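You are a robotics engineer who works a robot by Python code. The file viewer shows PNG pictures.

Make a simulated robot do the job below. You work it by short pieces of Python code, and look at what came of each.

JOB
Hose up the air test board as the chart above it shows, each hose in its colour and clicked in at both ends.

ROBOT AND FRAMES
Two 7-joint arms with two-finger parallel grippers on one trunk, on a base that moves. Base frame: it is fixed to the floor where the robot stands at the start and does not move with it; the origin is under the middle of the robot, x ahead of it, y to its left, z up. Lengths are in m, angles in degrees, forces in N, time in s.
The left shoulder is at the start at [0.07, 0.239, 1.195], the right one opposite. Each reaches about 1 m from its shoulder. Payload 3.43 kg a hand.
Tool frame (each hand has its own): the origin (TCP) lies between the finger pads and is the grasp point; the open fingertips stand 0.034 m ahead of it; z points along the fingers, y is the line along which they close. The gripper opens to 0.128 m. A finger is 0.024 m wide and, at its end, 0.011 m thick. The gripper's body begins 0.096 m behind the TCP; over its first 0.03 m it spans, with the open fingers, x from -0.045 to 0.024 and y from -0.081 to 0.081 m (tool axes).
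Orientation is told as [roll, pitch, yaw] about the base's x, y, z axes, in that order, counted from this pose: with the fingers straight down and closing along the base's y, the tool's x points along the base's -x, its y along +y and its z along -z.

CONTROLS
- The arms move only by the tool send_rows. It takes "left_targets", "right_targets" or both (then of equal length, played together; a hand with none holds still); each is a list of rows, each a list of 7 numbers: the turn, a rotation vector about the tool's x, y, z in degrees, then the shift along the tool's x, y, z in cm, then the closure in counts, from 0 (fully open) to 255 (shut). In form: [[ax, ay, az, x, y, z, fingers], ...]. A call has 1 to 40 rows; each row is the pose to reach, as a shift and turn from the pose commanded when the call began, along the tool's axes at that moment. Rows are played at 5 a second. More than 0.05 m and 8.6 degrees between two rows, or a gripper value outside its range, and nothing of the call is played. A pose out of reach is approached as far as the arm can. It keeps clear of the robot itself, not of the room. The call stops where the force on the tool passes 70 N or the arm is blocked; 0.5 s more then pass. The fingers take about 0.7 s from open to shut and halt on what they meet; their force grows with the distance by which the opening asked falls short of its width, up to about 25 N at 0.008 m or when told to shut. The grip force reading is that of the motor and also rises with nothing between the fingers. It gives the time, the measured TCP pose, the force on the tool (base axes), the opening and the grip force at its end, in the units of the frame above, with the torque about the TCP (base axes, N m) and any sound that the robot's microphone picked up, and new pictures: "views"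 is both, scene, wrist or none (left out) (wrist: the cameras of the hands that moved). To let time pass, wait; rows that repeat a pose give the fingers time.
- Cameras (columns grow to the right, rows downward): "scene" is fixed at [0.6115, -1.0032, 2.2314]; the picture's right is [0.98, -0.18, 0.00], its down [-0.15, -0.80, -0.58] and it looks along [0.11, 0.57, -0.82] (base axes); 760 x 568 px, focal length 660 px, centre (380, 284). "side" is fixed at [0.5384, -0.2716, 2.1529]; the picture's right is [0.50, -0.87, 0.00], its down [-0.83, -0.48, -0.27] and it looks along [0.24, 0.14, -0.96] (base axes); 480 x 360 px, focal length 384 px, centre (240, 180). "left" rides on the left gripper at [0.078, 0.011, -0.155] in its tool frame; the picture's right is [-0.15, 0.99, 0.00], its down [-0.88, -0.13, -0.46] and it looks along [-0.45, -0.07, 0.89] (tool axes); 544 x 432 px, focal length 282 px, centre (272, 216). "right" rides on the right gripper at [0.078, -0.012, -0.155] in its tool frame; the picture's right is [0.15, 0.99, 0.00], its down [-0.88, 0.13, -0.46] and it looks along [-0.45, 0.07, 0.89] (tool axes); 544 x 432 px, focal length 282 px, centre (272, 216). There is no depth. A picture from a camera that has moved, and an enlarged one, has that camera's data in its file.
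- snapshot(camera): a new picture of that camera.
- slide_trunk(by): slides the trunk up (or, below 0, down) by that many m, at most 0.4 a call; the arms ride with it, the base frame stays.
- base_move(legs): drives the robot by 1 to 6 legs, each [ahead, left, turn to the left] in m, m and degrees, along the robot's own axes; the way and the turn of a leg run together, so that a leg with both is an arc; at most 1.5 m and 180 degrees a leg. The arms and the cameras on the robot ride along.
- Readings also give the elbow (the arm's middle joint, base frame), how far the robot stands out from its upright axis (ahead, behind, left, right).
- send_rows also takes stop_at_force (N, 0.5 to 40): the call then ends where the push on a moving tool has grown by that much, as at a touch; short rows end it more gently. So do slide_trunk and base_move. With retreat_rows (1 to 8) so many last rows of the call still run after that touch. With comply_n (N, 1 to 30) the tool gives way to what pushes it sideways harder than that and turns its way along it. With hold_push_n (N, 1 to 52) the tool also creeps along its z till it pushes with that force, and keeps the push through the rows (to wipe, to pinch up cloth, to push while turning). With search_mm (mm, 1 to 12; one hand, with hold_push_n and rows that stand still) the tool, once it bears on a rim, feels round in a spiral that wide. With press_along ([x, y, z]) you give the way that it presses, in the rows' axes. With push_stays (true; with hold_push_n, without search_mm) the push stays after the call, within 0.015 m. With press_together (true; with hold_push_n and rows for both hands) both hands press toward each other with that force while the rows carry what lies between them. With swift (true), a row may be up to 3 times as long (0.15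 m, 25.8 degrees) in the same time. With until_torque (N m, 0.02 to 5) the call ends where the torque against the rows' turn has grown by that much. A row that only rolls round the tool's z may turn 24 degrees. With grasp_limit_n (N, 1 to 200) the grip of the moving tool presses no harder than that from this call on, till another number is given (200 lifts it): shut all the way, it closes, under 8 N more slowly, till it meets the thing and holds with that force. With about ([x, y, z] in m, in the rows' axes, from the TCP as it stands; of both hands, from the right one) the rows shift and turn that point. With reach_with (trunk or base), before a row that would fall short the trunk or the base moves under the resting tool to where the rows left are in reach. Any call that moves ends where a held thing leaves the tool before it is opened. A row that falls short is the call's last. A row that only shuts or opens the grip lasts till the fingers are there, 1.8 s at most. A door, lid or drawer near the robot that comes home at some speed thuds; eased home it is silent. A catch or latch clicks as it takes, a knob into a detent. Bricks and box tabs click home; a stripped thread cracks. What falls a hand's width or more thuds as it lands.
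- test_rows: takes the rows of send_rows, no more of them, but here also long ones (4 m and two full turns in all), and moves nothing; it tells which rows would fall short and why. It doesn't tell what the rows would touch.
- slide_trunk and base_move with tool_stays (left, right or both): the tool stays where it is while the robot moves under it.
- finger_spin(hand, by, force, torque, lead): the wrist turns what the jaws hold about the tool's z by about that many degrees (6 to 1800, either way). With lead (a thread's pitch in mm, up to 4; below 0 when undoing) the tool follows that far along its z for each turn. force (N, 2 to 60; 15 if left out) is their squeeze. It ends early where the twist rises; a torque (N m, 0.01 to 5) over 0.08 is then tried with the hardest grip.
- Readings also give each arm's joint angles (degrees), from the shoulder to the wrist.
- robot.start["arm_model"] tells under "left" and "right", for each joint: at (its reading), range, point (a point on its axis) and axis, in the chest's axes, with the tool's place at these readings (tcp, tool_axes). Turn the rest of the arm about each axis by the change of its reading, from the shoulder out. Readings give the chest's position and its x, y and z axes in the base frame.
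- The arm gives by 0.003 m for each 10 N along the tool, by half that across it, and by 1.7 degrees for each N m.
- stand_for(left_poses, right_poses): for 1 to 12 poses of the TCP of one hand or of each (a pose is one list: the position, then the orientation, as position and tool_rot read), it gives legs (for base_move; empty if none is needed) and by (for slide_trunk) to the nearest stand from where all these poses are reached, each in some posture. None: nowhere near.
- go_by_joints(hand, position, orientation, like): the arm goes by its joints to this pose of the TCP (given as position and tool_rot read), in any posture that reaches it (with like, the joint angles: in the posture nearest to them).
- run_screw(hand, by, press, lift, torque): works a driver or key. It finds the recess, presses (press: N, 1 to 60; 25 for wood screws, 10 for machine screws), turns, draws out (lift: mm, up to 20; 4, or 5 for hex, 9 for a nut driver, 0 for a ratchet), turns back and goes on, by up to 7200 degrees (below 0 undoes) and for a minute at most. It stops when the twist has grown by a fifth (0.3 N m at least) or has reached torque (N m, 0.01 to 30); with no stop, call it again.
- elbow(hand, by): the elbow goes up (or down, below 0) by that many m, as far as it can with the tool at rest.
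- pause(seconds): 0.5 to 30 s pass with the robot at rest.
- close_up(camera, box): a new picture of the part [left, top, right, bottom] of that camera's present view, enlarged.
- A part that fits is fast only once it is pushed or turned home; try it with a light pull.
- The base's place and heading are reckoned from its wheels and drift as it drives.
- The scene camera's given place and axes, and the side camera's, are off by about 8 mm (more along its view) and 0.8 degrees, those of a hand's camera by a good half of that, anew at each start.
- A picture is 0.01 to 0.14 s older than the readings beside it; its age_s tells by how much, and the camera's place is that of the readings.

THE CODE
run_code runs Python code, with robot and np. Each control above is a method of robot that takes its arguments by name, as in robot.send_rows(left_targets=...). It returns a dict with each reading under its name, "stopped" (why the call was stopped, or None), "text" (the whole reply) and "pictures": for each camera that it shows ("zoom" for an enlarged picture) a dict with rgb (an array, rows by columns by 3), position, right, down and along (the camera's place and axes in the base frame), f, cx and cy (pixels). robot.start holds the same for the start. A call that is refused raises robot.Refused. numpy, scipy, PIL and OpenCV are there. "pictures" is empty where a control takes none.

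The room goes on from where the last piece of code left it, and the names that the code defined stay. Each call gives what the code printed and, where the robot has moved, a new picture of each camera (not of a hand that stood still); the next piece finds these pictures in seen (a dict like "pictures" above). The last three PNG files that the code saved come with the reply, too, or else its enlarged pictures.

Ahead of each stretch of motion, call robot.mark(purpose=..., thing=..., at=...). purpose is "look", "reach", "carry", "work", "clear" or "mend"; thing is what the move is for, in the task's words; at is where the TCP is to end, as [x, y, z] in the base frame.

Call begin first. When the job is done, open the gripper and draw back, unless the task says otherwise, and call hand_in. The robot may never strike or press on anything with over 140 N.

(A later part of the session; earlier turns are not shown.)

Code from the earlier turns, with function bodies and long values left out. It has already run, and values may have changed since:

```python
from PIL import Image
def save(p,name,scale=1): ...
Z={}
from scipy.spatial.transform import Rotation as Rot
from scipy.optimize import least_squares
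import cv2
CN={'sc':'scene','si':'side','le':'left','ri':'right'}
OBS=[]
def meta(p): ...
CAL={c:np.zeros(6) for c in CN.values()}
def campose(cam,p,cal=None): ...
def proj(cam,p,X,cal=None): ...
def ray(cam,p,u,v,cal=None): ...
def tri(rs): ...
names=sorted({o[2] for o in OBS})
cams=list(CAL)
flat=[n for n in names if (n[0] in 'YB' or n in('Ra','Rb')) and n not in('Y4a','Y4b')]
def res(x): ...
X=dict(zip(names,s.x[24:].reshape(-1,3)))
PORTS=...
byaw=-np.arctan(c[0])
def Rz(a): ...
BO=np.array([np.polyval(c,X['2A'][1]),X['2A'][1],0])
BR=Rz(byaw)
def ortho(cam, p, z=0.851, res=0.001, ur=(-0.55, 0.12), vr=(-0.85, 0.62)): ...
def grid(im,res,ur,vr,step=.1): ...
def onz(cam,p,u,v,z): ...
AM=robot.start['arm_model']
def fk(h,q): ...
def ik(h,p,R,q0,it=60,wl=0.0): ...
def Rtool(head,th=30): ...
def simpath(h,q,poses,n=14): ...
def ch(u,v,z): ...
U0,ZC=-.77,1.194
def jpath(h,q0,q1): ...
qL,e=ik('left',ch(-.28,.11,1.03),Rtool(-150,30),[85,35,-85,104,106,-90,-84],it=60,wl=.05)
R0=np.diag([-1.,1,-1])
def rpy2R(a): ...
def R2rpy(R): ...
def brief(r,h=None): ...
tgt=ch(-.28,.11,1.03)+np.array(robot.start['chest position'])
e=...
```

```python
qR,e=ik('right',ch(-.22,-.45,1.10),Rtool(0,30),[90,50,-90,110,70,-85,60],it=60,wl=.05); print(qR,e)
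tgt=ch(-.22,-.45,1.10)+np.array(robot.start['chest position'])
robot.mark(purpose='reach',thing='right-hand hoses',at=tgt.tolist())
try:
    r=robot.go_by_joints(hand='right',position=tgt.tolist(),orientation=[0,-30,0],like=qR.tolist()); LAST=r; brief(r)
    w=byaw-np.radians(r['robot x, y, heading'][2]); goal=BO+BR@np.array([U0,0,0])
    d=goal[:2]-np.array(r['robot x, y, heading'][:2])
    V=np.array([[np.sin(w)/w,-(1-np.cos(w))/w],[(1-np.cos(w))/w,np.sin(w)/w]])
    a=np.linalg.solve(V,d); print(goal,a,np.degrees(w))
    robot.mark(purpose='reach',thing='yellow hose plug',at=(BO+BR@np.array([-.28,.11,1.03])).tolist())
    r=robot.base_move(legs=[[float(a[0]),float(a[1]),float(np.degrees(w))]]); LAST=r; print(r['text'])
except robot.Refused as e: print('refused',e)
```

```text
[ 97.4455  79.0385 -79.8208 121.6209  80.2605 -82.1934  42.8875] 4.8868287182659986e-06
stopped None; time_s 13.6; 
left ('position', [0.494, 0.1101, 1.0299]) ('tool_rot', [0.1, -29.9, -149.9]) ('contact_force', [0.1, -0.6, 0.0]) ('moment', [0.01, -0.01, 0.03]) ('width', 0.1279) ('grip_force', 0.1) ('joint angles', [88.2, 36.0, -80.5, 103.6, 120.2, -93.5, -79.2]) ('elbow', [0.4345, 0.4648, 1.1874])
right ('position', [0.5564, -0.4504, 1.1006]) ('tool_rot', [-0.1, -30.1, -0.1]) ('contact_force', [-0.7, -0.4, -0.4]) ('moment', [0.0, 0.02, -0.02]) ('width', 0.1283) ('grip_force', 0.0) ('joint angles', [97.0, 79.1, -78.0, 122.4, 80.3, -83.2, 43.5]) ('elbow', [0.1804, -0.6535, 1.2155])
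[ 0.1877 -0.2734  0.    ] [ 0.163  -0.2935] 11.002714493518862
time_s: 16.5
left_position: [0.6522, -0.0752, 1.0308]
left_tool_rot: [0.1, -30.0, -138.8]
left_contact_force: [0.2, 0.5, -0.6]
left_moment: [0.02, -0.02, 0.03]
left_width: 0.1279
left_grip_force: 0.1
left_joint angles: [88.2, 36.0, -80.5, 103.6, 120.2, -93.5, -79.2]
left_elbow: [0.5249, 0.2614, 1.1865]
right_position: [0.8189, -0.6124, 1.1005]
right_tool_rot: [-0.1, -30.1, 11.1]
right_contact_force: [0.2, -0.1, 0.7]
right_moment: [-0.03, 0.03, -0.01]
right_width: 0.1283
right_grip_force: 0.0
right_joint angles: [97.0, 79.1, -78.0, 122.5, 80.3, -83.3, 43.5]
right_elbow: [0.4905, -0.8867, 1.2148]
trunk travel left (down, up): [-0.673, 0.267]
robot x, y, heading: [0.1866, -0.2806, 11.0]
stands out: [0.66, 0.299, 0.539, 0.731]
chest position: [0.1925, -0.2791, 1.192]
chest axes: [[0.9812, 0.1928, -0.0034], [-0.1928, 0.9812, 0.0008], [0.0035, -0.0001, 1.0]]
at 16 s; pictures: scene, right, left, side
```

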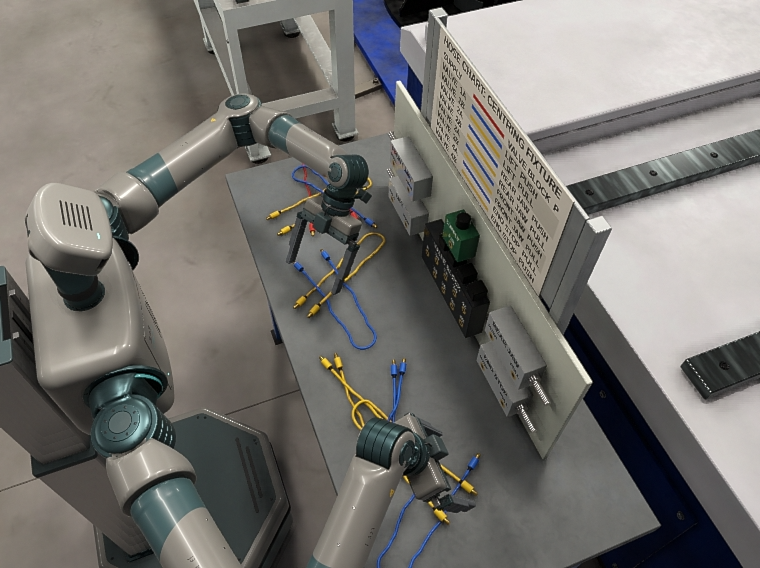

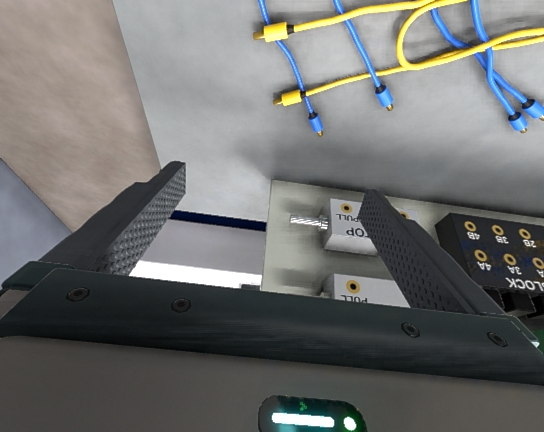

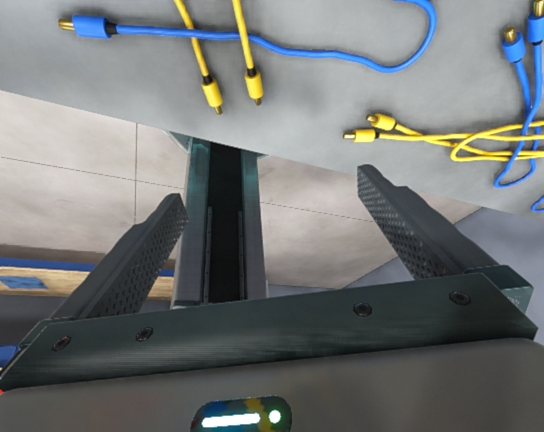

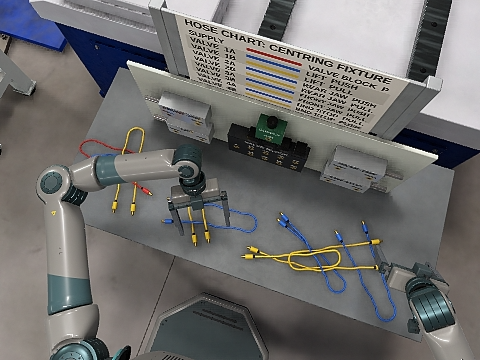

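```python
def zoom(cam,box):
    r=robot.close_up(camera=cam,box=[int(round(b)) for b in box]); return r['pictures']['zoom']
Z['le3']=zoom('left',[40,0,290,200]); save(Z['le3'],'a.png',2)
Z['le4']=zoom('left',[320,0,544,180]); save(Z['le4'],'b.png',2)
Z['ri2']=zoom('right',[320,170,544,330]); save(Z['ri2'],'c.png',2)
Z['ri3']=zoom('right',[240,0,544,200])
POSE1=dict(LAST)
```

```text
at 16 s; pictures: a.png, b.png, c.png
```

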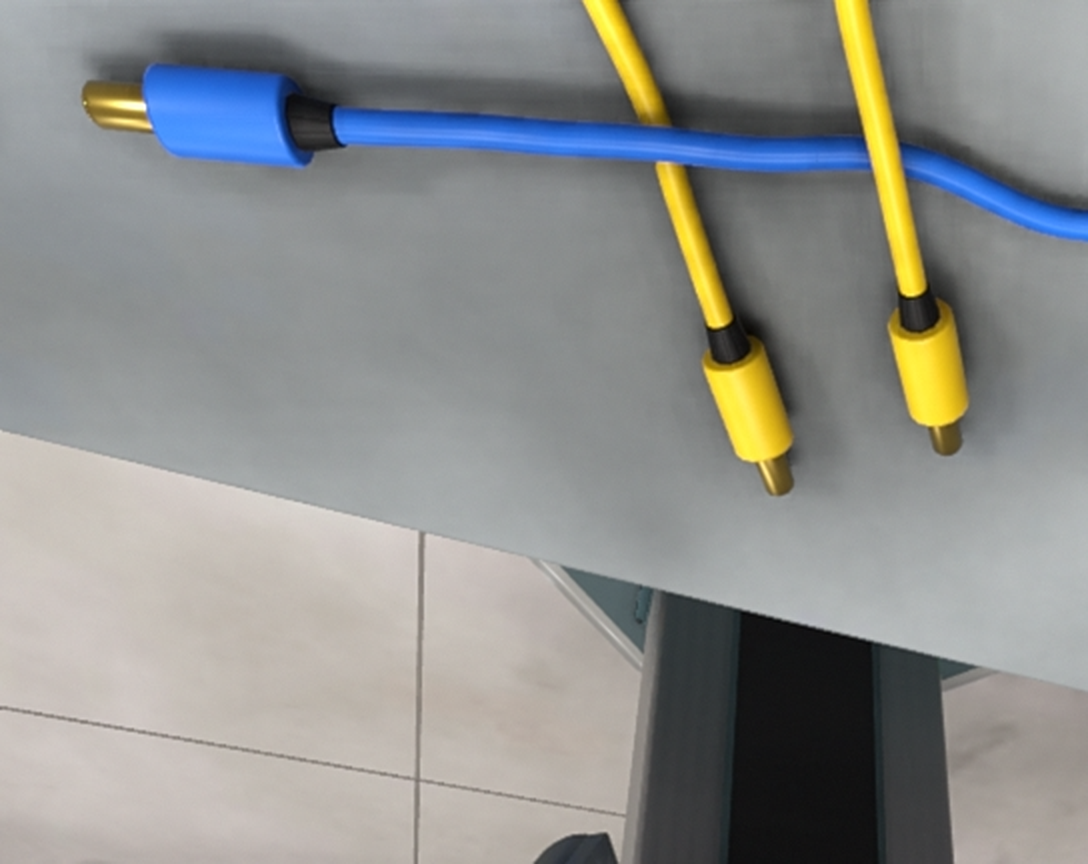

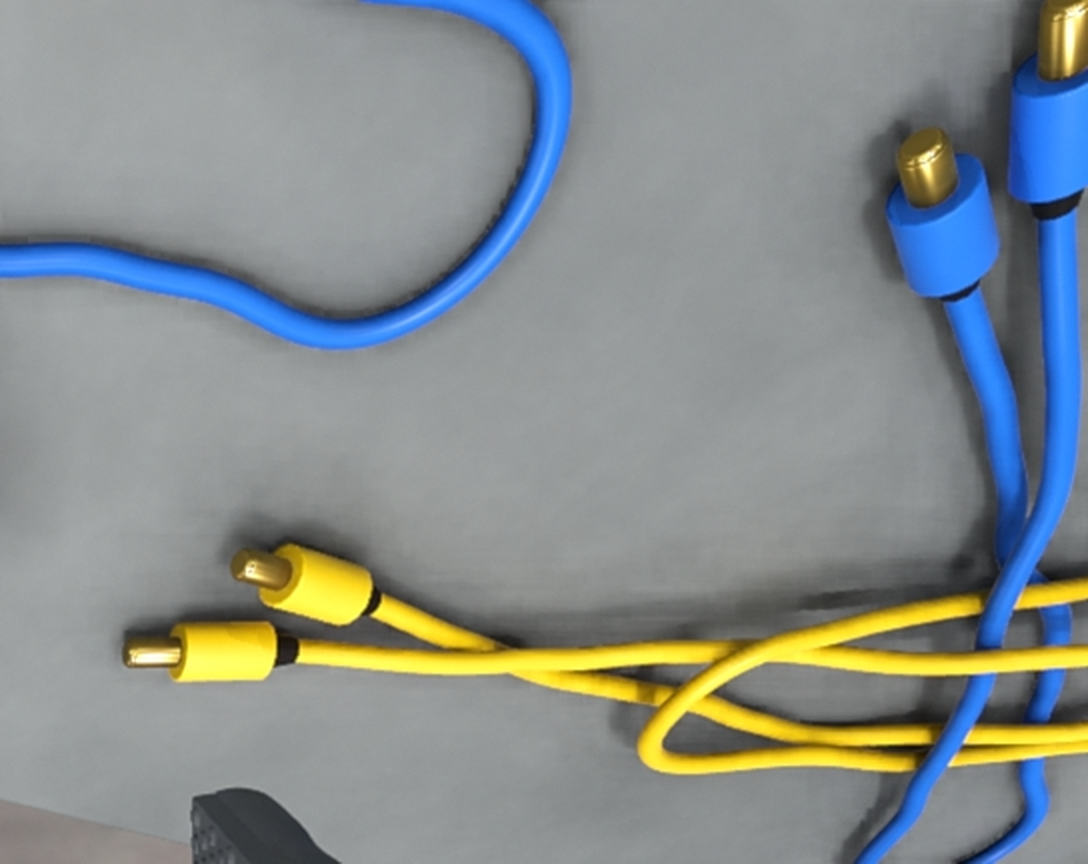

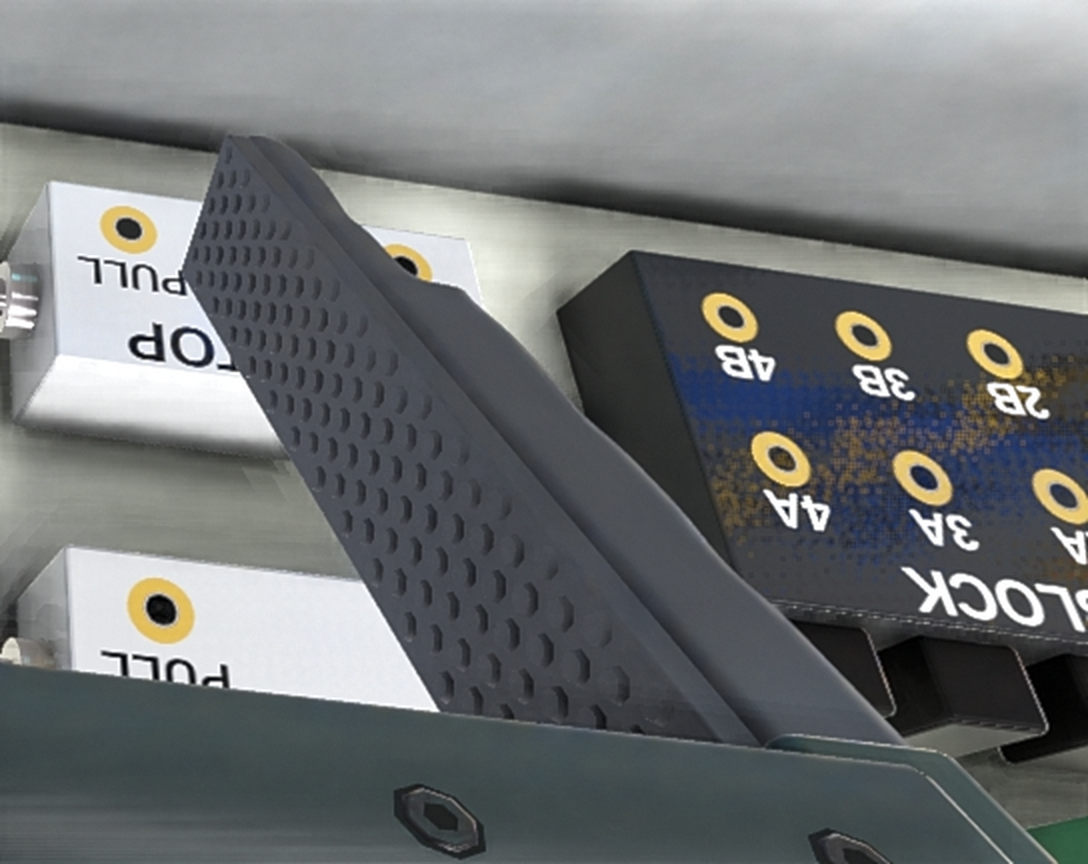

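```python
save(Z['ri3'],'a.png',2)
Z['scF']=zoom('scene',[255,215,381,309]); save(Z['scF'],'b.png',1.5)
Z['siF']=zoom('side',[160,185,240,245]); save(Z['siF'],'c.png',2)
```

```text
at 16 s; pictures: a.png, b.png, c.png
```

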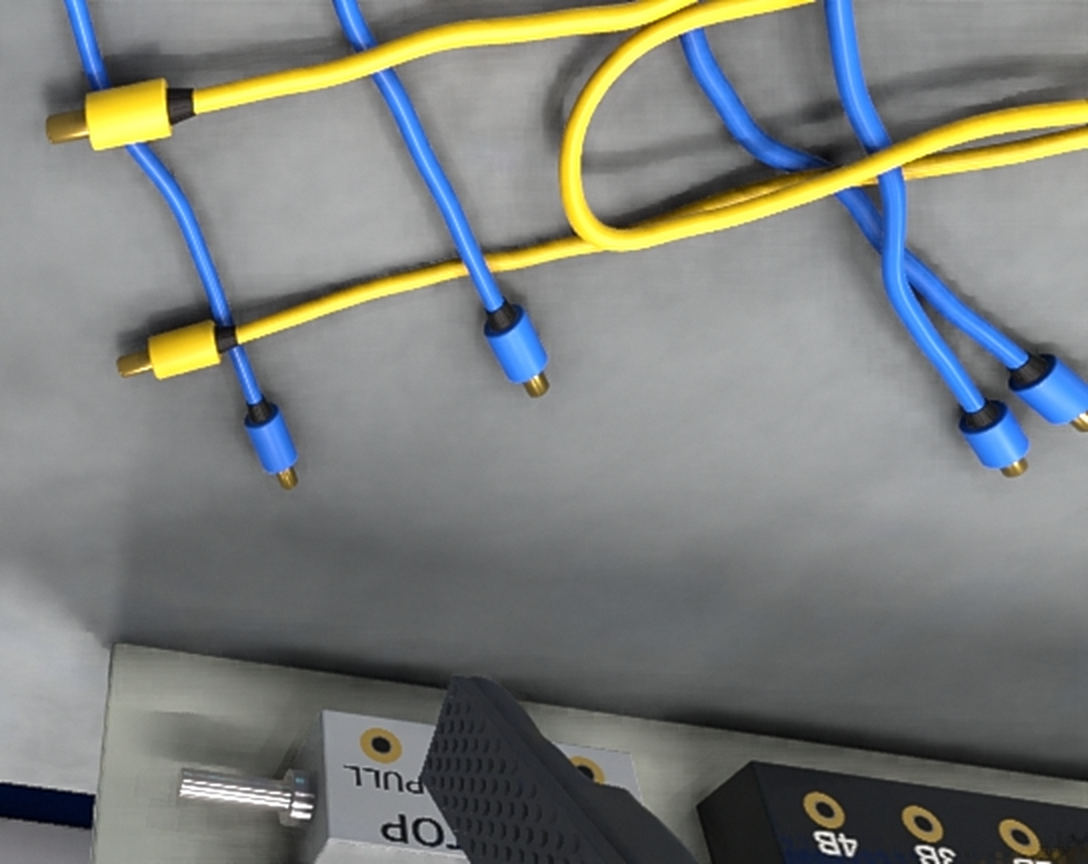

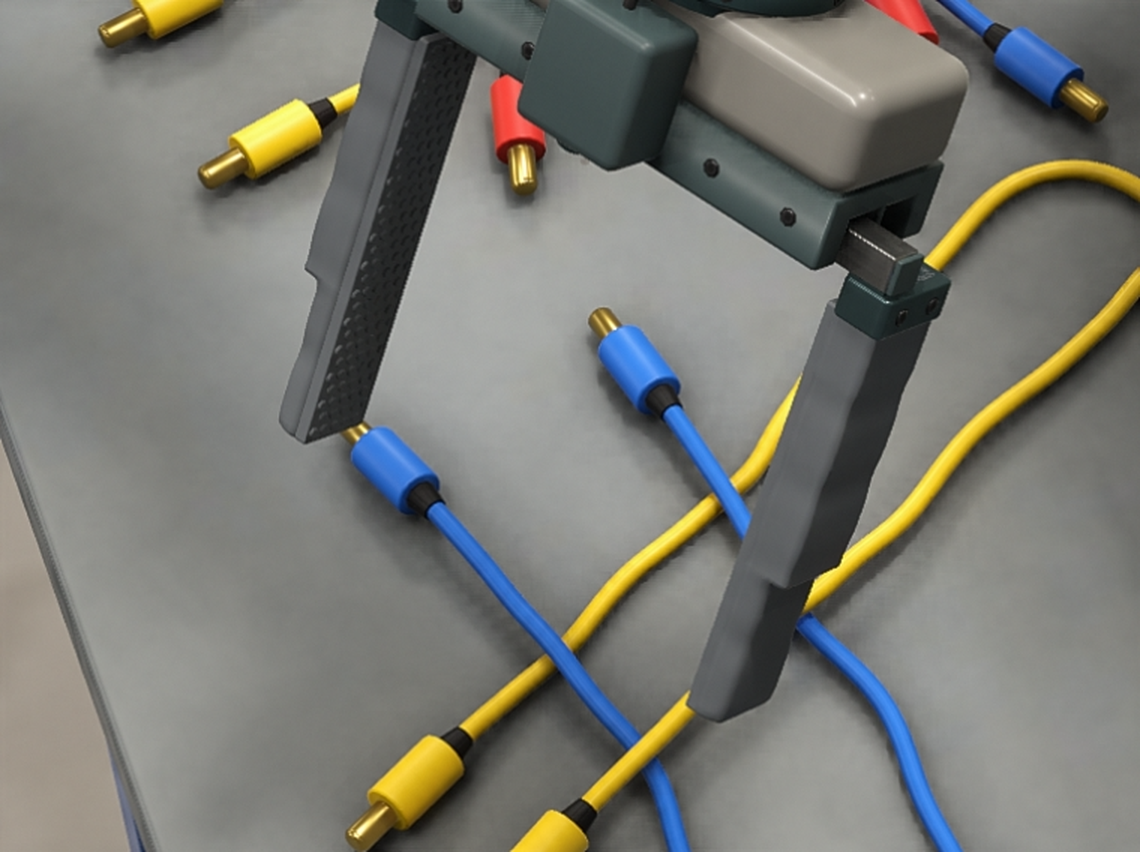

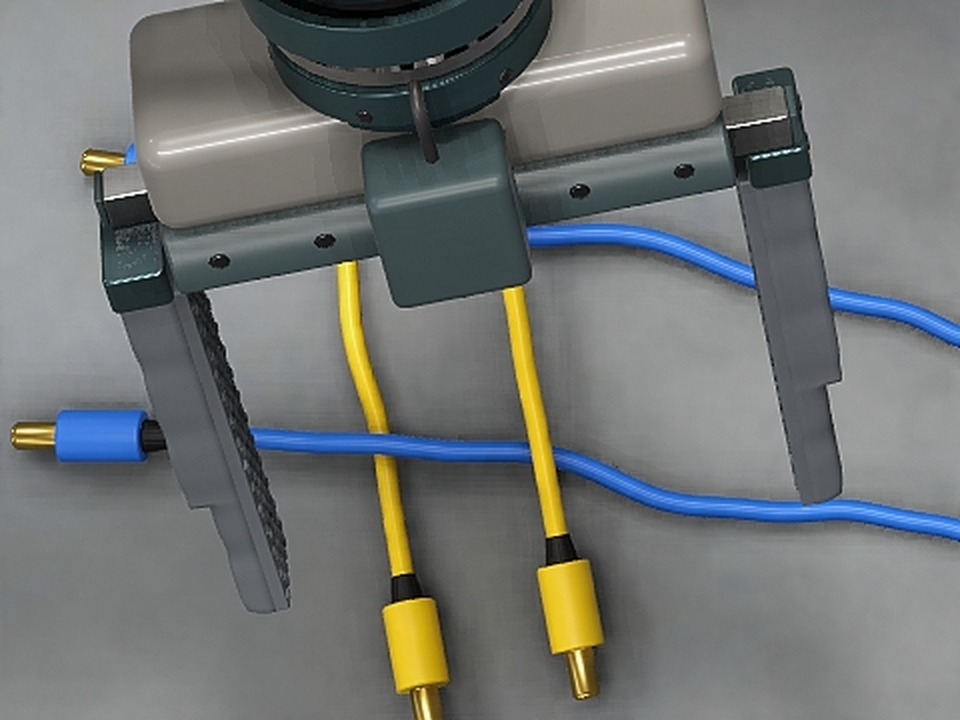

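```python
ims=[]
for k,cam,box in [('lf1','left',[140,170,230,242]),('lf2','left',[320,145,410,217]),('rf1','right',[135,140,225,212]),('rf2','right',[320,170,410,242])]:
    Z[k]=zoom(cam,box); ims.append(Z[k]['rgb'].astype(np.uint8))
Image.fromarray(np.vstack([np.hstack(ims[:2]),np.hstack(ims[2:])])).save('a.png')
for k,h,sg in [('lf1','left',-1),('lf2','left',1),('rf1','right',-1),('rf2','right',1)]:
    R=rpy2R(LAST[h+'_tool_rot']); p=np.array(LAST[h+'_position'])
    print(k,[proj(h,Z[k],p+R@np.array([x,sg*.064,.034])) for x in(.012,-.012)])
```

```text
lf1 [array([259.1466, 131.3613]), array([315.5618, 304.3642])]
lf2 [array([252.496 , 122.9965]), array([254.5113, 312.462 ])]
rf1 [array([332.511 , 147.5354]), array([329.1075, 335.0447])]
rf2 [array([282.5573, 121.1642]), array([226.4414, 294.1292])]
at 16 s; pictures: a.png
```

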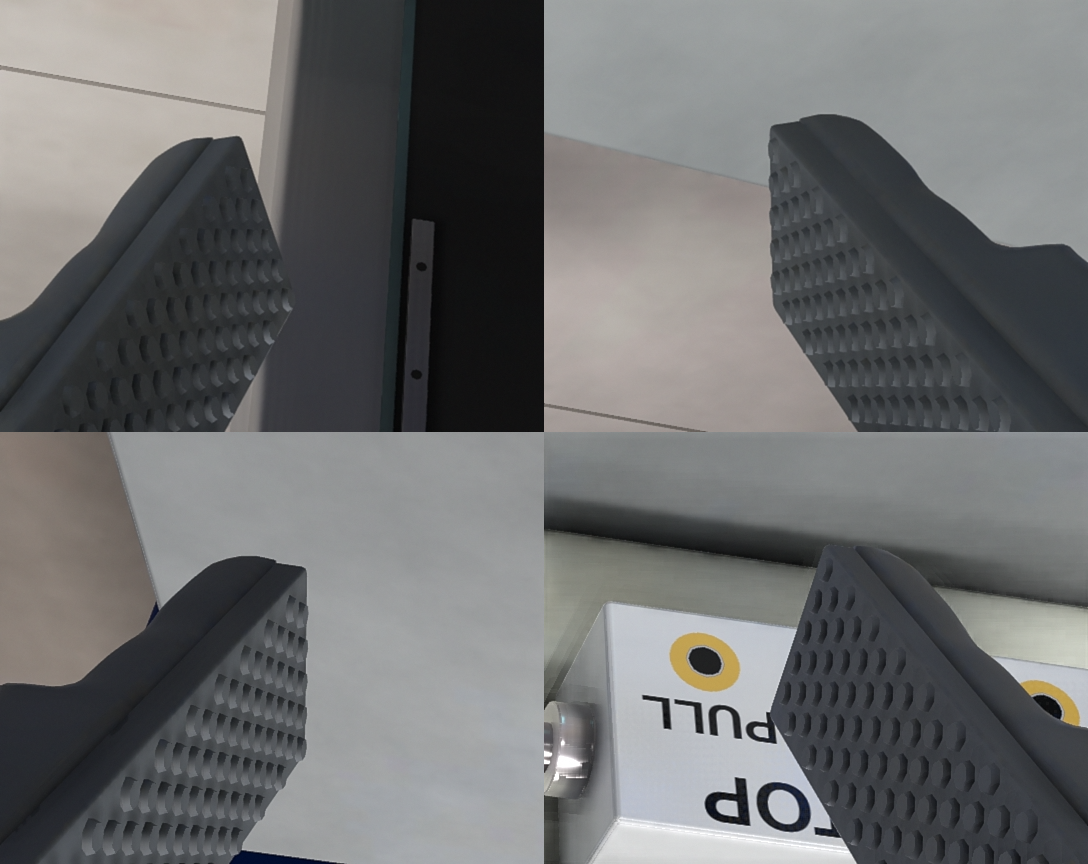

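```python
OLD=[o for o in OBS]
raw2={
'le3':(2,dict(B2a=(227,115),Y2a=(748,399),Y2b=(928,364))),
'le4':(2,dict(Y3a=(223,651),Y3b=(316,585),B3a=(943,226))),
'ri3':(2,dict(Y4a=(128,114),Y4b=(184,350),B4b=(271,438),B4a=(516,344),B3b=(994,435),B3a=(1050,389))),
'ri2':(2,{'EPULL':(128,229),'RPULL':(160,609),'4B':(730,317),'3B':(863,336),'2B':(995,354),'4A':(781,459),'3A':(922,477)})}
NEW=[]
for k,(s_,d) in raw2.items():
    for n,(u,v) in d.items(): NEW.append((CN[k[:2]],meta(Z[k]),n,(u+.5)/s_,(v+.5)/s_,1.0 if k=='ri2' else 1.6))
FING=[] # cam,meta,hand pose,(sx,sy),u,v,sig
def hp(r,h): return np.array(r[h+'_position']),rpy2R(r[h+'_tool_rot'])
for k,h,sy,pts in [('lf1','left',-1,[(241,136),(296,304)]),('lf2','left',1,[(226,125),(230,305)]),('rf1','right',-1,[(306,135),(305,323)]),('rf2','right',1,[(277,114),(225,280)])]:
    for sx,(u,v) in zip((1,-1),pts): FING.append((h,meta(Z[k]),h,(sx,sy),u+.5,v+.5,2.5))
for k,s_,sx,sy,u,v in [('scF',1.5,-1,-1,305,443),('scF',1.5,1,-1,363,424),('scF',1.5,-1,1,688,705),('siF',2,-1,-1,289,609),('siF',2,-1,1,803,503)]:
    FING.append((CN[k[:2]],meta(Z[k]),'left',(sx,sy),(u+.5)/s_,(v+.5)/s_,2.5))
# hand camera poses straight from the tool pose + nominal mount
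for h in('left','right'):
    p,R=hp(POSE1,h); m=Z['lf1' if h=='left' else 'rf1']; print(h,(m['position']-p)@R,m['right']@R,m['along']@R)
def toold(Xn,T): return (Xn-BO)@Rz(T[2]).T+BO+np.array([T[0],T[1],0])
def res(x):
    cal={c:x[6*i:6*i+6] for i,c in enumerate(cams)}; T=x[24:27]; fg=x[27:30]
    Xd=dict(zip(names,x[30:].reshape(-1,3))); r=[]
    for c,p,n,u,v,s in OLD: r+=list((proj(c,p,toold(Xd[n],T),cal)-[u,v])/s)
    for c,p,n,u,v,s in NEW: r+=list((proj(c,p,Xd[n],cal)-[u,v])/s)
    for c,p,h,(sx,sy),u,v,s in FING:
        pp,R=hp(POSE1,h); W=pp+R@np.array([sx*(.012+fg[0]),sy*(.064+fg[1]),.034+fg[2]])
        if c in('scene','side'): W=toold(W,T)
        r+=list((proj(c,p,W,cal)-[u,v])/s)
    for c in cams:
        k=1 if c in('scene','side') else .55
        r+=list(cal[c][:3]/(np.array([.005,.005,.009])*k))+list(cal[c][3:]/(np.radians(.5)*k))
    r+=list(T/[.015,.015,.015])+list(fg/[.0007,.0007,.0007])
    zs=np.array([Xd[n][2] for n in flat]); r+=list((zs-zs.mean())/.0006)
    return np.array(r)
s=least_squares(res,np.concatenate([CAL[c] for c in cams]+[np.zeros(6)]+[X[n] for n in names]),x_scale=.001)
CAL2={c:s.x[6*i:6*i+6] for i,c in enumerate(cams)}
for c in cams: print(c,CAL2[c][:3],np.degrees(CAL2[c][3:]))
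T=s.x[24:27]; print('T',T[:2],np.degrees(T[2]),'fg',s.x[27:30])
X2=dict(zip(names,s.x[30:].reshape(-1,3)))
cov=np.linalg.inv(s.jac.T@s.jac); sd=np.sqrt(np.diag(cov))[30:].reshape(-1,3)
for n,e in zip(names,sd): print(n,X2[n],e)
print(np.sqrt(np.mean(s.fun**2)),np.abs(s.fun).max()); print(s.fun[2*len(OLD):2*(len(OLD)+len(NEW)+len(FING))].round(1))
```

```text
left [ 0.0779  0.0116 -0.1544] [-0.1462  0.9893  0.0027] [-0.4519 -0.0693  0.8894]
right [ 0.0768 -0.012  -0.1572] [0.1455 0.9893 0.0005] [-0.45    0.0658  0.8906]
scene [-0.0008 -0.0075  0.004 ] [ 0.4933  0.5247 -0.3902]
side [-0.0045 -0.0005 -0.0004] [ 0.2467 -0.1046  0.4753]
left [ 0.0032 -0.0015 -0.0049] [-0.4051 -0.2271  0.6464]
right [-0.0022  0.0007 -0.0006] [ 0.0477  0.1467 -0.1041]
T [-0.0014  0.0025] -0.13054396140306654 fg [-0.0003  0.0009 -0.0002]
1A [ 0.9378 -0.0779  0.9827] [0.0006 0.0007 0.0012]
1B [ 0.9375 -0.0781  0.9294] [0.0006 0.0007 0.0012]
2A [ 0.9466 -0.1275  0.9838] [0.0008 0.0013 0.0021]
2B [ 0.9472 -0.1269  0.9288] [0.0006 0.001  0.0014]
3A [ 0.9568 -0.1761  0.9828] [0.0006 0.0009 0.0013]
3B [ 0.9564 -0.1764  0.9292] [0.0007 0.001  0.0014]
4A [ 0.9657 -0.2258  0.9834] [0.0007 0.0009 0.0012]
4B [ 0.9655 -0.2256  0.9295] [0.0007 0.0009 0.0014]
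AIR [ 0.9473 -0.1276  1.104 ] [0.0008 0.0012 0.0018]
B1a [0.7695 0.1634 0.8587] [0.0008 0.0008 0.001 ]
B1b [0.82   0.1765 0.8586] [0.0009 0.0009 0.001 ]
B2a [0.6113 0.0572 0.8588] [0.0006 0.0005 0.0009]
B2b [0.6855 0.0813 0.8589] [0.0007 0.0008 0.001 ]
B3a [ 0.7973 -0.283   0.8587] [0.0005 0.0006 0.0009]
B3b [ 0.8182 -0.2809  0.8587] [0.0007 0.0007 0.001 ]
B4a [ 0.8505 -0.4693  0.8587] [0.0008 0.0008 0.001 ]
B4b [ 0.9212 -0.5326  0.8585] [0.001  0.0008 0.001 ]
EPULL [ 1.0014 -0.4405  0.9316] [0.0009 0.0007 0.0013]
EPUSH [ 0.9839 -0.346   0.9307] [0.0008 0.0007 0.0015]
FPULL [0.8821 0.184  1.0623] [0.0008 0.0008 0.0011]
FPUSH [0.9002 0.09   1.0616] [0.0007 0.0007 0.0011]
LPULL [0.882  0.1842 0.9324] [0.0007 0.0008 0.0013]
LPUSH [0.9001 0.0902 0.9318] [0.0006 0.0007 0.0012]
P [ 0.9284 -0.0289  0.9561] [0.0006 0.0007 0.0012]
RPULL [ 1.0017 -0.4406  1.0616] [0.0009 0.0007 0.001 ]
RPUSH [ 0.9841 -0.3462  1.0608] [0.0008 0.0007 0.0013]
Ra [0.6619 0.1829 0.859 ] [0.0008 0.0008 0.001 ]
Rb [0.7819 0.2023 0.859 ] [0.0009 0.0009 0.001 ]
Y1a [0.566  0.2472 0.8589] [0.0009 0.0008 0.001 ]
Y1b [0.5903 0.1876 0.8589] [0.0008 0.0008 0.001 ]
Y2a [ 0.6052 -0.051   0.8587] [0.0006 0.0005 0.0009]
Y2b [ 0.6355 -0.0832  0.8591] [0.0005 0.0005 0.0009]
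Y3a [ 0.6446 -0.2387  0.8584] [0.0006 0.0006 0.0009]
Y3b [ 0.672  -0.2427  0.8588] [0.0005 0.0006 0.0009]
Y4a [ 0.8253 -0.6275  0.8643] [0.0013 0.0008 0.0029]
Y4b [ 0.8951 -0.5811  0.8608] [0.0014 0.0009 0.0027]
0.46049370861929434 2.350622254578914
[ 0.7 -0.1 -0.1  0.2  0.1 -0.6 -0.6  0.3 -0.3  0.  -0.5  0.1 -0.3  0.1 -0.  -0.1  0.2  0.4  0.2  0.   0.5  0.2  0.2  0.2  0.1 -0.3 -0.3 -0.2  0.4  0.2  0.4
  0.   0.3  0.2 -0.2 -0.   0.3  0.1 -0.5  0.2 -0.2 -0.9  0.4  0.   0.2  0.5  0.6  0.9  0.1 -0.5  0.1 -0.9 -1.   0.5 -0.8  0.1 -0.8 -0.5 -0.9 -0.8 -0.3  0.
 -0.4  0.4]
at 16 s; pictures: none, as the robot has not moved
```

```python
r=robot.snapshot(camera='left'); print(r['text'])
r=robot.close_up(camera='right',box=[0,0,100,100]); print(r['text']); print(r.keys())
for h in ('left','right'):
    print(h,POSE1[h+'_position'],POSE1[h+'_tool_rot'])
    m=robot.snapshot(camera=h)['pictures'][h]; print(meta(m)); print(meta(seen[h]))
print(meta(Z['lf1']),meta(Z['rf1']))
```

```text
taken
4.32 times; it has an f, cx and cy of its own
dict_keys(['stopped', 'text', '4.32 times; it has an f, cx and cy of its own', 'pictures'])
left [0.6522, -0.0752, 1.0308] [0.1, -30.0, -138.8]
{'position': array([0.7685, 0.0116, 1.1256]), 'right': array([ 0.556 , -0.8281,  0.0723]), 'down': array([-0.4869, -0.2539,  0.8357]), 'along': array([-0.6737, -0.4998, -0.5444]), 'f': 281.6, 'cx': 272.0, 'cy': 216.0, 'age_s': 0.074}
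{'position': array([0.7685, 0.0116, 1.1256]), 'right': array([ 0.556 , -0.8281,  0.0723]), 'down': array([-0.4869, -0.2539,  0.8357]), 'along': array([-0.6737, -0.4998, -0.5444]), 'f': 281.6, 'cx': 272.0, 'cy': 216.0, 'age_s': 0.074}
right [0.8189, -0.6124, 1.1005] [-0.1, -30.1, 11.1]
{'position': array([ 0.6786, -0.6519,  1.198 ]), 'right': array([-0.3129,  0.9468, -0.0749]), 'down': array([0.4991, 0.231 , 0.8352]), 'along': array([ 0.808 ,  0.224 , -0.5449]), 'f': 281.6, 'cx': 272.0, 'cy': 216.0, 'age_s': 0.072}
{'position': array([ 0.6786, -0.6519,  1.198 ]), 'right': array([-0.3129,  0.9468, -0.0749]), 'down': array([0.4991, 0.231 , 0.8352]), 'along': array([ 0.808 ,  0.224 , -0.5449]), 'f': 281.6, 'cx': 272.0, 'cy': 216.0, 'age_s': 0.072}
{'position': array([0.7685, 0.0116, 1.1256]), 'right': array([ 0.556 , -0.8281,  0.0723]), 'down': array([-0.4869, -0.2539,  0.8357]), 'along': array([-0.6737, -0.4998, -0.5444]), 'f': 1689.6, 'cx': 794.0, 'cy': 276.0, 'age_s': 0.074} {'position': array([ 0.6786, -0.6519,  1.198 ]), 'right': array([-0.3129,  0.9468, -0.0749]), 'down': array([0.4991, 0.231 , 0.8352]), 'along': array([ 0.808 ,  0.224 , -0.5449]), 'f': 1689.6, 'cx': 824.0, 'cy': 456.0, 'age_s': 0.072}
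at 16 s; pictures: 047_zoom.png
```

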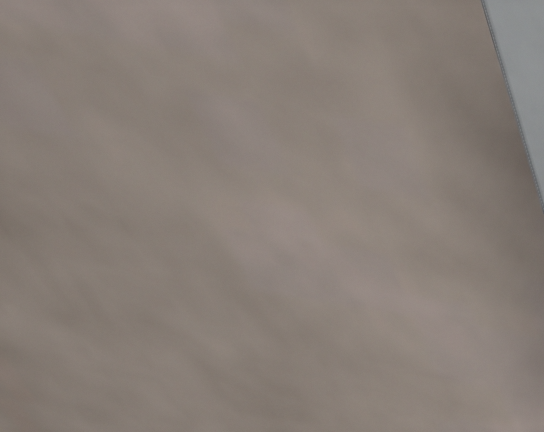

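```python
MOUNT={}
for h,sg in(('left',1),('right',-1)):
    m=np.array([.078,sg*.0115,-.155]); al=-m/np.linalg.norm(m); rt=np.array([-sg*.0115,.078,0]); rt/=np.linalg.norm(rt); dn=np.cross(al,rt)
    MOUNT[h]=(m,np.array([rt,dn,al]).T); print(h,rt,dn,al)
def toolfrom(h,p):
    Rc=np.array([p['right'],p['down'],p['along']]).T; U,_,Vt=np.linalg.svd(Rc); Rc=U@Vt
    R=Rc@MOUNT[h][1].T; return p['position']-R@MOUNT[h][0],R
for h in('left','right'):
    for nm,p,rd in(('start',robot.start['pictures'][h],robot.start),('now',seen[h],POSE1)):
        pp,R=toolfrom(h,p); print(h,nm,pp,R2rpy(R),rd[h+'_position'],rd[h+'_tool_rot'])
TP1={h:toolfrom(h,seen[h]) for h in('left','right')}
_hp=hp
hp=lambda r,h: TP1[h]
s=least_squares(res,s.x,x_scale=.001); hp=_hp
CAL2={c:s.x[6*i:6*i+6].copy() for i,c in enumerate(cams)}
for c in cams: print(c,CAL2[c][:3],np.degrees(CAL2[c][3:]))
T=s.x[24:27]; print('T',T[:2],np.degrees(T[2]),'fg',s.x[27:30],np.sqrt(np.mean(s.fun**2)))
X2=dict(zip(names,s.x[30:].reshape(-1,3)))
# fold T into the fixed cameras
for c in cams: CAL[c]=CAL2[c].copy()
for c in('scene','side'):
    p=robot.start['pictures'][c]; o,R=campose(c,p,CAL2); o0,Rn=campose(c,p,{c:np.zeros(6)})
    o=(o-BO-np.array([T[0],T[1],0]))@Rz(T[2])+BO; R=Rz(T[2]).T@R
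    CAL[c]=np.concatenate([(o-o0)@Rn,Rot.from_matrix(Rn.T@R).as_rotvec()])
X=X2
PP=np.array([X[n] for n in PORTS]); isv=np.array([n[0] in '1234' or n in('P','AIR') for n in PORTS])
A=np.c_[PP[:,1],np.ones(18),isv]; co=np.linalg.lstsq(A,PP[:,0],rcond=None)[0]; byaw=-np.arctan(co[0]); print(np.degrees(byaw),co)
BO_old=BO.copy(); BR=Rz(byaw); BO=np.array([co[0]*X['2A'][1]+co[1]+co[2],X['2A'][1],0])
def tob(W): return (np.asarray(W)-BO)@BR
def tow(b): return np.asarray(b)@BR.T+BO
for n in PORTS: print(n,tob(X[n]))
print(np.mean([X[n][2] for n in flat]))
```

```text
left [-0.1459  0.9893  0.    ] [-0.8818 -0.13   -0.4534] [-0.4485 -0.0661  0.8913]
right [0.1459 0.9893 0.    ] [-0.8818  0.13   -0.4534] [-0.4485  0.0661  0.8913]
left start [0.691  0.1823 1.3446] [ 0.047  -0.0008  0.0488] [0.6906, 0.1814, 1.3449] [0.0, 0.1, -0.1]
left now [ 0.6513 -0.0753  1.0309] [  -0.0746  -30.2187 -138.8265] [0.6522, -0.0752, 1.0308] [0.1, -30.0, -138.8]
right start [ 0.4504 -0.266   1.3002] [ 0.2117 -0.1091  0.0757] [0.4488, -0.2685, 1.2992] [-0.2, 0.1, 0.0]
right now [ 0.8191 -0.6129  1.1032] [ -0.1015 -30.1963  11.0775] [0.8189, -0.6124, 1.1005] [-0.1, -30.1, 11.1]
scene [-0.0008 -0.0075 -0.0001] [ 0.4852  0.5595 -0.4581]
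side [-0.0042  0.0005 -0.004 ] [ 0.3097 -0.0586  0.4299]
left [ 0.0028 -0.0007 -0.0057] [-0.4263 -0.2312  0.616 ]
right [-0.0027  0.0039 -0.003 ] [ 0.2453  0.0685 -0.1845]
T [-0.0003  0.0013] -0.11978937346153379 fg [-0.0003  0.0012 -0.0006] 0.4853669058487342
10.849312136648605 [-0.1917  0.9173  0.0054]
P [0.0003 0.1007 0.957 ]
1A [0.0003 0.0507 0.9836]
1B [-0.      0.0505  0.9303]
2A [-0.0006  0.0001  0.9851]
2B [0.0003 0.0005 0.93  ]
3A [ 0.0003 -0.0498  0.9842]
3B [-0.     -0.05    0.9304]
4A [-0.0003 -0.1004  0.9849]
4B [-0.0004 -0.1001  0.9309]
AIR [ 0.     -0.0001  1.1056]
LPUSH [-0.0052  0.2231  0.9327]
LPULL [-0.0053  0.3189  0.9333]
FPUSH [-0.0053  0.2229  1.0628]
FPULL [-0.0054  0.3188  1.0635]
RPUSH [-0.0049 -0.2222  1.0625]
RPULL [-0.0055 -0.3184  1.0638]
EPUSH [-0.0049 -0.2221  0.9322]
EPULL [-0.0055 -0.3183  0.9333]
0.8594130750807158
at 16 s; pictures: none, as the robot has not moved
```

```python
from scipy.ndimage import map_coordinates, gaussian_filter
from scipy.spatial import ConvexHull
DIM=dict(r=.008,L=.025,pr=.004,pl=.015,cl=.009)
def score(rgb,col):
    a=rgb.astype(float); R_,G_,B_=a[...,0],a[...,1],a[...,2]
    return gaussian_filter({'Y':np.minimum(R_,G_)-B_,'B':B_-R_,'R':R_-G_}[col],.8)
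def axis(hd,pt): hd=np.radians(hd);pt=np.radians(pt); return np.array([np.cos(hd)*np.cos(pt),np.sin(hd)*np.cos(pt),np.sin(pt)])
def ringpts(c,a,s_,r,n=48):
    e1=np.cross(a,[0,0,1.]); e1/=np.linalg.norm(e1); e2=np.cross(a,e1); t=np.linspace(0,2*np.pi,n,endpoint=False)
    return c+a*s_+r*(np.cos(t)[:,None]*e1+np.sin(t)[:,None]*e2)
def hull2(P): return P[ConvexHull(P).vertices]
def barrel_hull(cam,p,c,a,r=None,L=None):
    r=r or DIM['r']; L=L or DIM['L']; b=.0008
    return hull2(proj(cam,p,np.vstack([ringpts(c,a,L/2,r-b),ringpts(c,a,L/2-b,r),ringpts(c,a,-L/2+b,r),ringpts(c,a,-L/2,r-b)])))
def other_hulls(cam,p,c,a):
    L=DIM['L']
    return [hull2(proj(cam,p,np.vstack([ringpts(c,a,L/2,DIM['pr']),ringpts(c,a,L/2+DIM['pl'],DIM['pr'])]))),
            hull2(proj(cam,p,np.vstack([ringpts(c,a,-L/2,.005),ringpts(c,a,-L/2-DIM['cl'],.0035)])))]
def sdist(H,P):
    E=np.roll(H,-1,0)-H; N=np.c_[E[:,1],-E[:,0]]; N/=np.linalg.norm(N,axis=1)[:,None]+1e-12
    return (P@N.T-(H*N).sum(1)).max(1)
def edgepts(cam,p,S,c,a,rng):
    H=barrel_hull(cam,p,c,a); E=np.roll(H,-1,0)-H; l=np.linalg.norm(E,axis=1); cs=np.r_[0,np.cumsum(l)]
    t=np.linspace(0,cs[-1],90,endpoint=False); i=np.searchsorted(cs,t,side='right')-1
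    P=H[i]+E[i]*((t-cs[i])/l[i])[:,None]; N=np.c_[E[i,1],-E[i,0]]/l[i][:,None]
    o,_=campose(cam,p); ppm=p['f']/np.linalg.norm(c-o)/1000
    keep=np.ones(len(P),bool)
    for O in other_hulls(cam,p,c,a): keep&=sdist(O,P)>.5*ppm
    ss=np.arange(-rng*ppm,rng*ppm+.01,.25); out=[]
    for q,n in zip(P[keep],N[keep]):
        Q=q+ss[:,None]*n
        if Q.min()<1 or Q[:,0].max()>S.shape[1]-2 or Q[:,1].max()>S.shape[0]-2: continue
        v=map_coordinates(S,[Q[:,1]-.5,Q[:,0]-.5],order=1); g=-np.gradient(v); j=g.argmax()
        if j in(0,len(g)-1) or v[:j].max()-v[j:].min()<30: continue
        w=np.clip(g-g[j]*.5,0,None)*(np.abs(ss-ss[j])<3); out.append(q+n*(w@ss/w.sum()))
    return np.array(out).reshape(-1,2),ppm
def fitplug(views,col,x0,free=(0,1,3),prior=None,rngs=(3,2,1.2,.8),dims=False):
    # x = [x,y,z,heading,pitch] world ; views = [(cam,pic,weight)]
    x=np.array(list(x0)+[DIM['r'],DIM['L']],float); free=list(free)+([5,6] if dims else []); Ss=[score(p['rgb'],col) for c,p,w in views]
    sc=np.array([.001,.001,.001,3,3,.001,.001]); xi=x.copy()
    for rng in rngs:
        ED=[edgepts(c,p,S,x[:3],axis(x[3],x[4]),rng) for (c,p,w),S in zip(views,Ss)]
        def f(d):
            y=x.copy(); y[free]+=d*sc[free]; r=[]
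            for (c,p,w),(P,ppm) in zip(views,ED):
                if len(P): r+=list(w*sdist(barrel_hull(c,p,y[:3],axis(y[3],y[4]),y[5],y[6]),P)/ppm)
            if prior: r+=[(y[k]-xi[k])/sg*.3 for k,sg in prior.items()]
            return np.array(r+list(d*1e-3))
        o=least_squares(f,np.zeros(len(free)),loss='cauchy',f_scale=.15*rng+.05,diff_step=None,x_scale=1,jac='2-point'); x[free]+=o.x*sc[free]
    return x,dict(n=[len(e[0]) for e in ED],med=float(np.median(np.abs(o.fun))))
def overlay(cam,p,x,extra=()):
    im=np.ascontiguousarray(p['rgb'].astype(np.uint8)); c=x[:3]; a=axis(x[3],x[4])
    for H in [barrel_hull(cam,p,c,a)]+other_hulls(cam,p,c,a): cv2.polylines(im,[((H-.5)*16).astype(np.int32)],True,(255,0,255),1,cv2.LINE_AA,4)
    for W in extra:
        u=proj(cam,p,W)-.5; cv2.drawMarker(im,(int(round(u[0])),int(round(u[1]))),(0,255,0),cv2.MARKER_CROSS,12,1)
    return im
FULL={'scene':(760,568),'side':(480,360),'left':(544,432),'right':(544,432)}
def zoomat(cam,W,k=6,pic=None):
    pic=pic or robot.snapshot(camera=cam)['pictures'][cam]; u=proj(cam,pic,W); w,h=FULL[cam]; bw,bh=w/k,h/k
    l=np.clip(u[0]-bw/2,0,w-bw); t=np.clip(u[1]-bh/2,0,h-bh); return zoom(cam,[l,t,l+bw,t+bh])
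def tile(ims,name,H=432):
    ims=[cv2.resize(i,(int(i.shape[1]*H/i.shape[0]),H),interpolation=cv2.INTER_AREA) if i.shape[0]!=H else i for i in ims]; Image.fromarray(np.hstack(ims)).save(name)
ims=[]
for n,hd,col in[('Y2b',-140,'Y'),('Y2a',-145,'Y'),('B2a',118,'B')]:
    vs=[(c,zoomat(c,X[n]),1) for c in('left','scene','side')]
    x,i=fitplug(vs,col,[*X[n],hd,0],free=(0,1,2,3,4),dims=True); print(n,x,i)
    for v in vs: print('   ',v[0],*fitplug([v],col,x[:5],free=(0,1,3),dims=True,rngs=(1.2,.8)))
    ims.append(overlay('left',vs[0][1],x))
tile(ims,'a.png'); tile([overlay(c,p,x) for c,p,w in vs[1:]],'b.png',568)
```

```text
Y2b [   0.635    -0.0832    0.8598 -138.6987   -6.7036    0.0075    0.0246] {'n': [65, 36, 11], 'med': 0.028942582174077018}
    left [   0.635    -0.0832    0.8598 -138.7285   -6.7036    0.0075    0.0248] {'n': [66], 'med': 0.020188283339403482}
    scene [   0.635    -0.0832    0.8598 -138.5713   -6.7036    0.0075    0.0245] {'n': [38], 'med': 0.011431029907545352}
    side [   0.6351   -0.0831    0.8598 -138.7302   -6.7036    0.0076    0.0242] {'n': [12], 'med': 0.010121264857470644}
Y2a [   0.6041   -0.051     0.8583 -138.111     0.8398    0.0075    0.0248] {'n': [64, 41, 13], 'med': 0.02975050587354917}
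    left [   0.6041   -0.051     0.8583 -138.1615    0.8398    0.0075    0.0248] {'n': [68], 'med': 0.014612171962892979}
    scene [   0.6041   -0.051     0.8583 -138.0756    0.8398    0.0075    0.0247] {'n': [43], 'med': 0.011079071590823499}
    side [   0.6042   -0.051     0.8583 -138.182     0.8398    0.0076    0.0244] {'n': [13], 'med': 0.006714014599938525}
B2a [  0.6106   0.0576   0.8594 118.8218  -4.8664   0.0075   0.0247] {'n': [27, 36, 27], 'med': 0.016476448021335674}
    left [  0.6106   0.0576   0.8594 118.7257  -4.8664   0.0076   0.0247] {'n': [25], 'med': 0.010608768228565388}
    scene [  0.6106   0.0576   0.8594 118.8193  -4.8664   0.0075   0.0247] {'n': [34], 'med': 0.007132429899797568}
    side [  0.6106   0.0575   0.8594 118.8139  -4.8664   0.0075   0.0246] {'n': [25], 'med': 0.004070838618612978}
at 16 s; pictures: a.png, b.png
```

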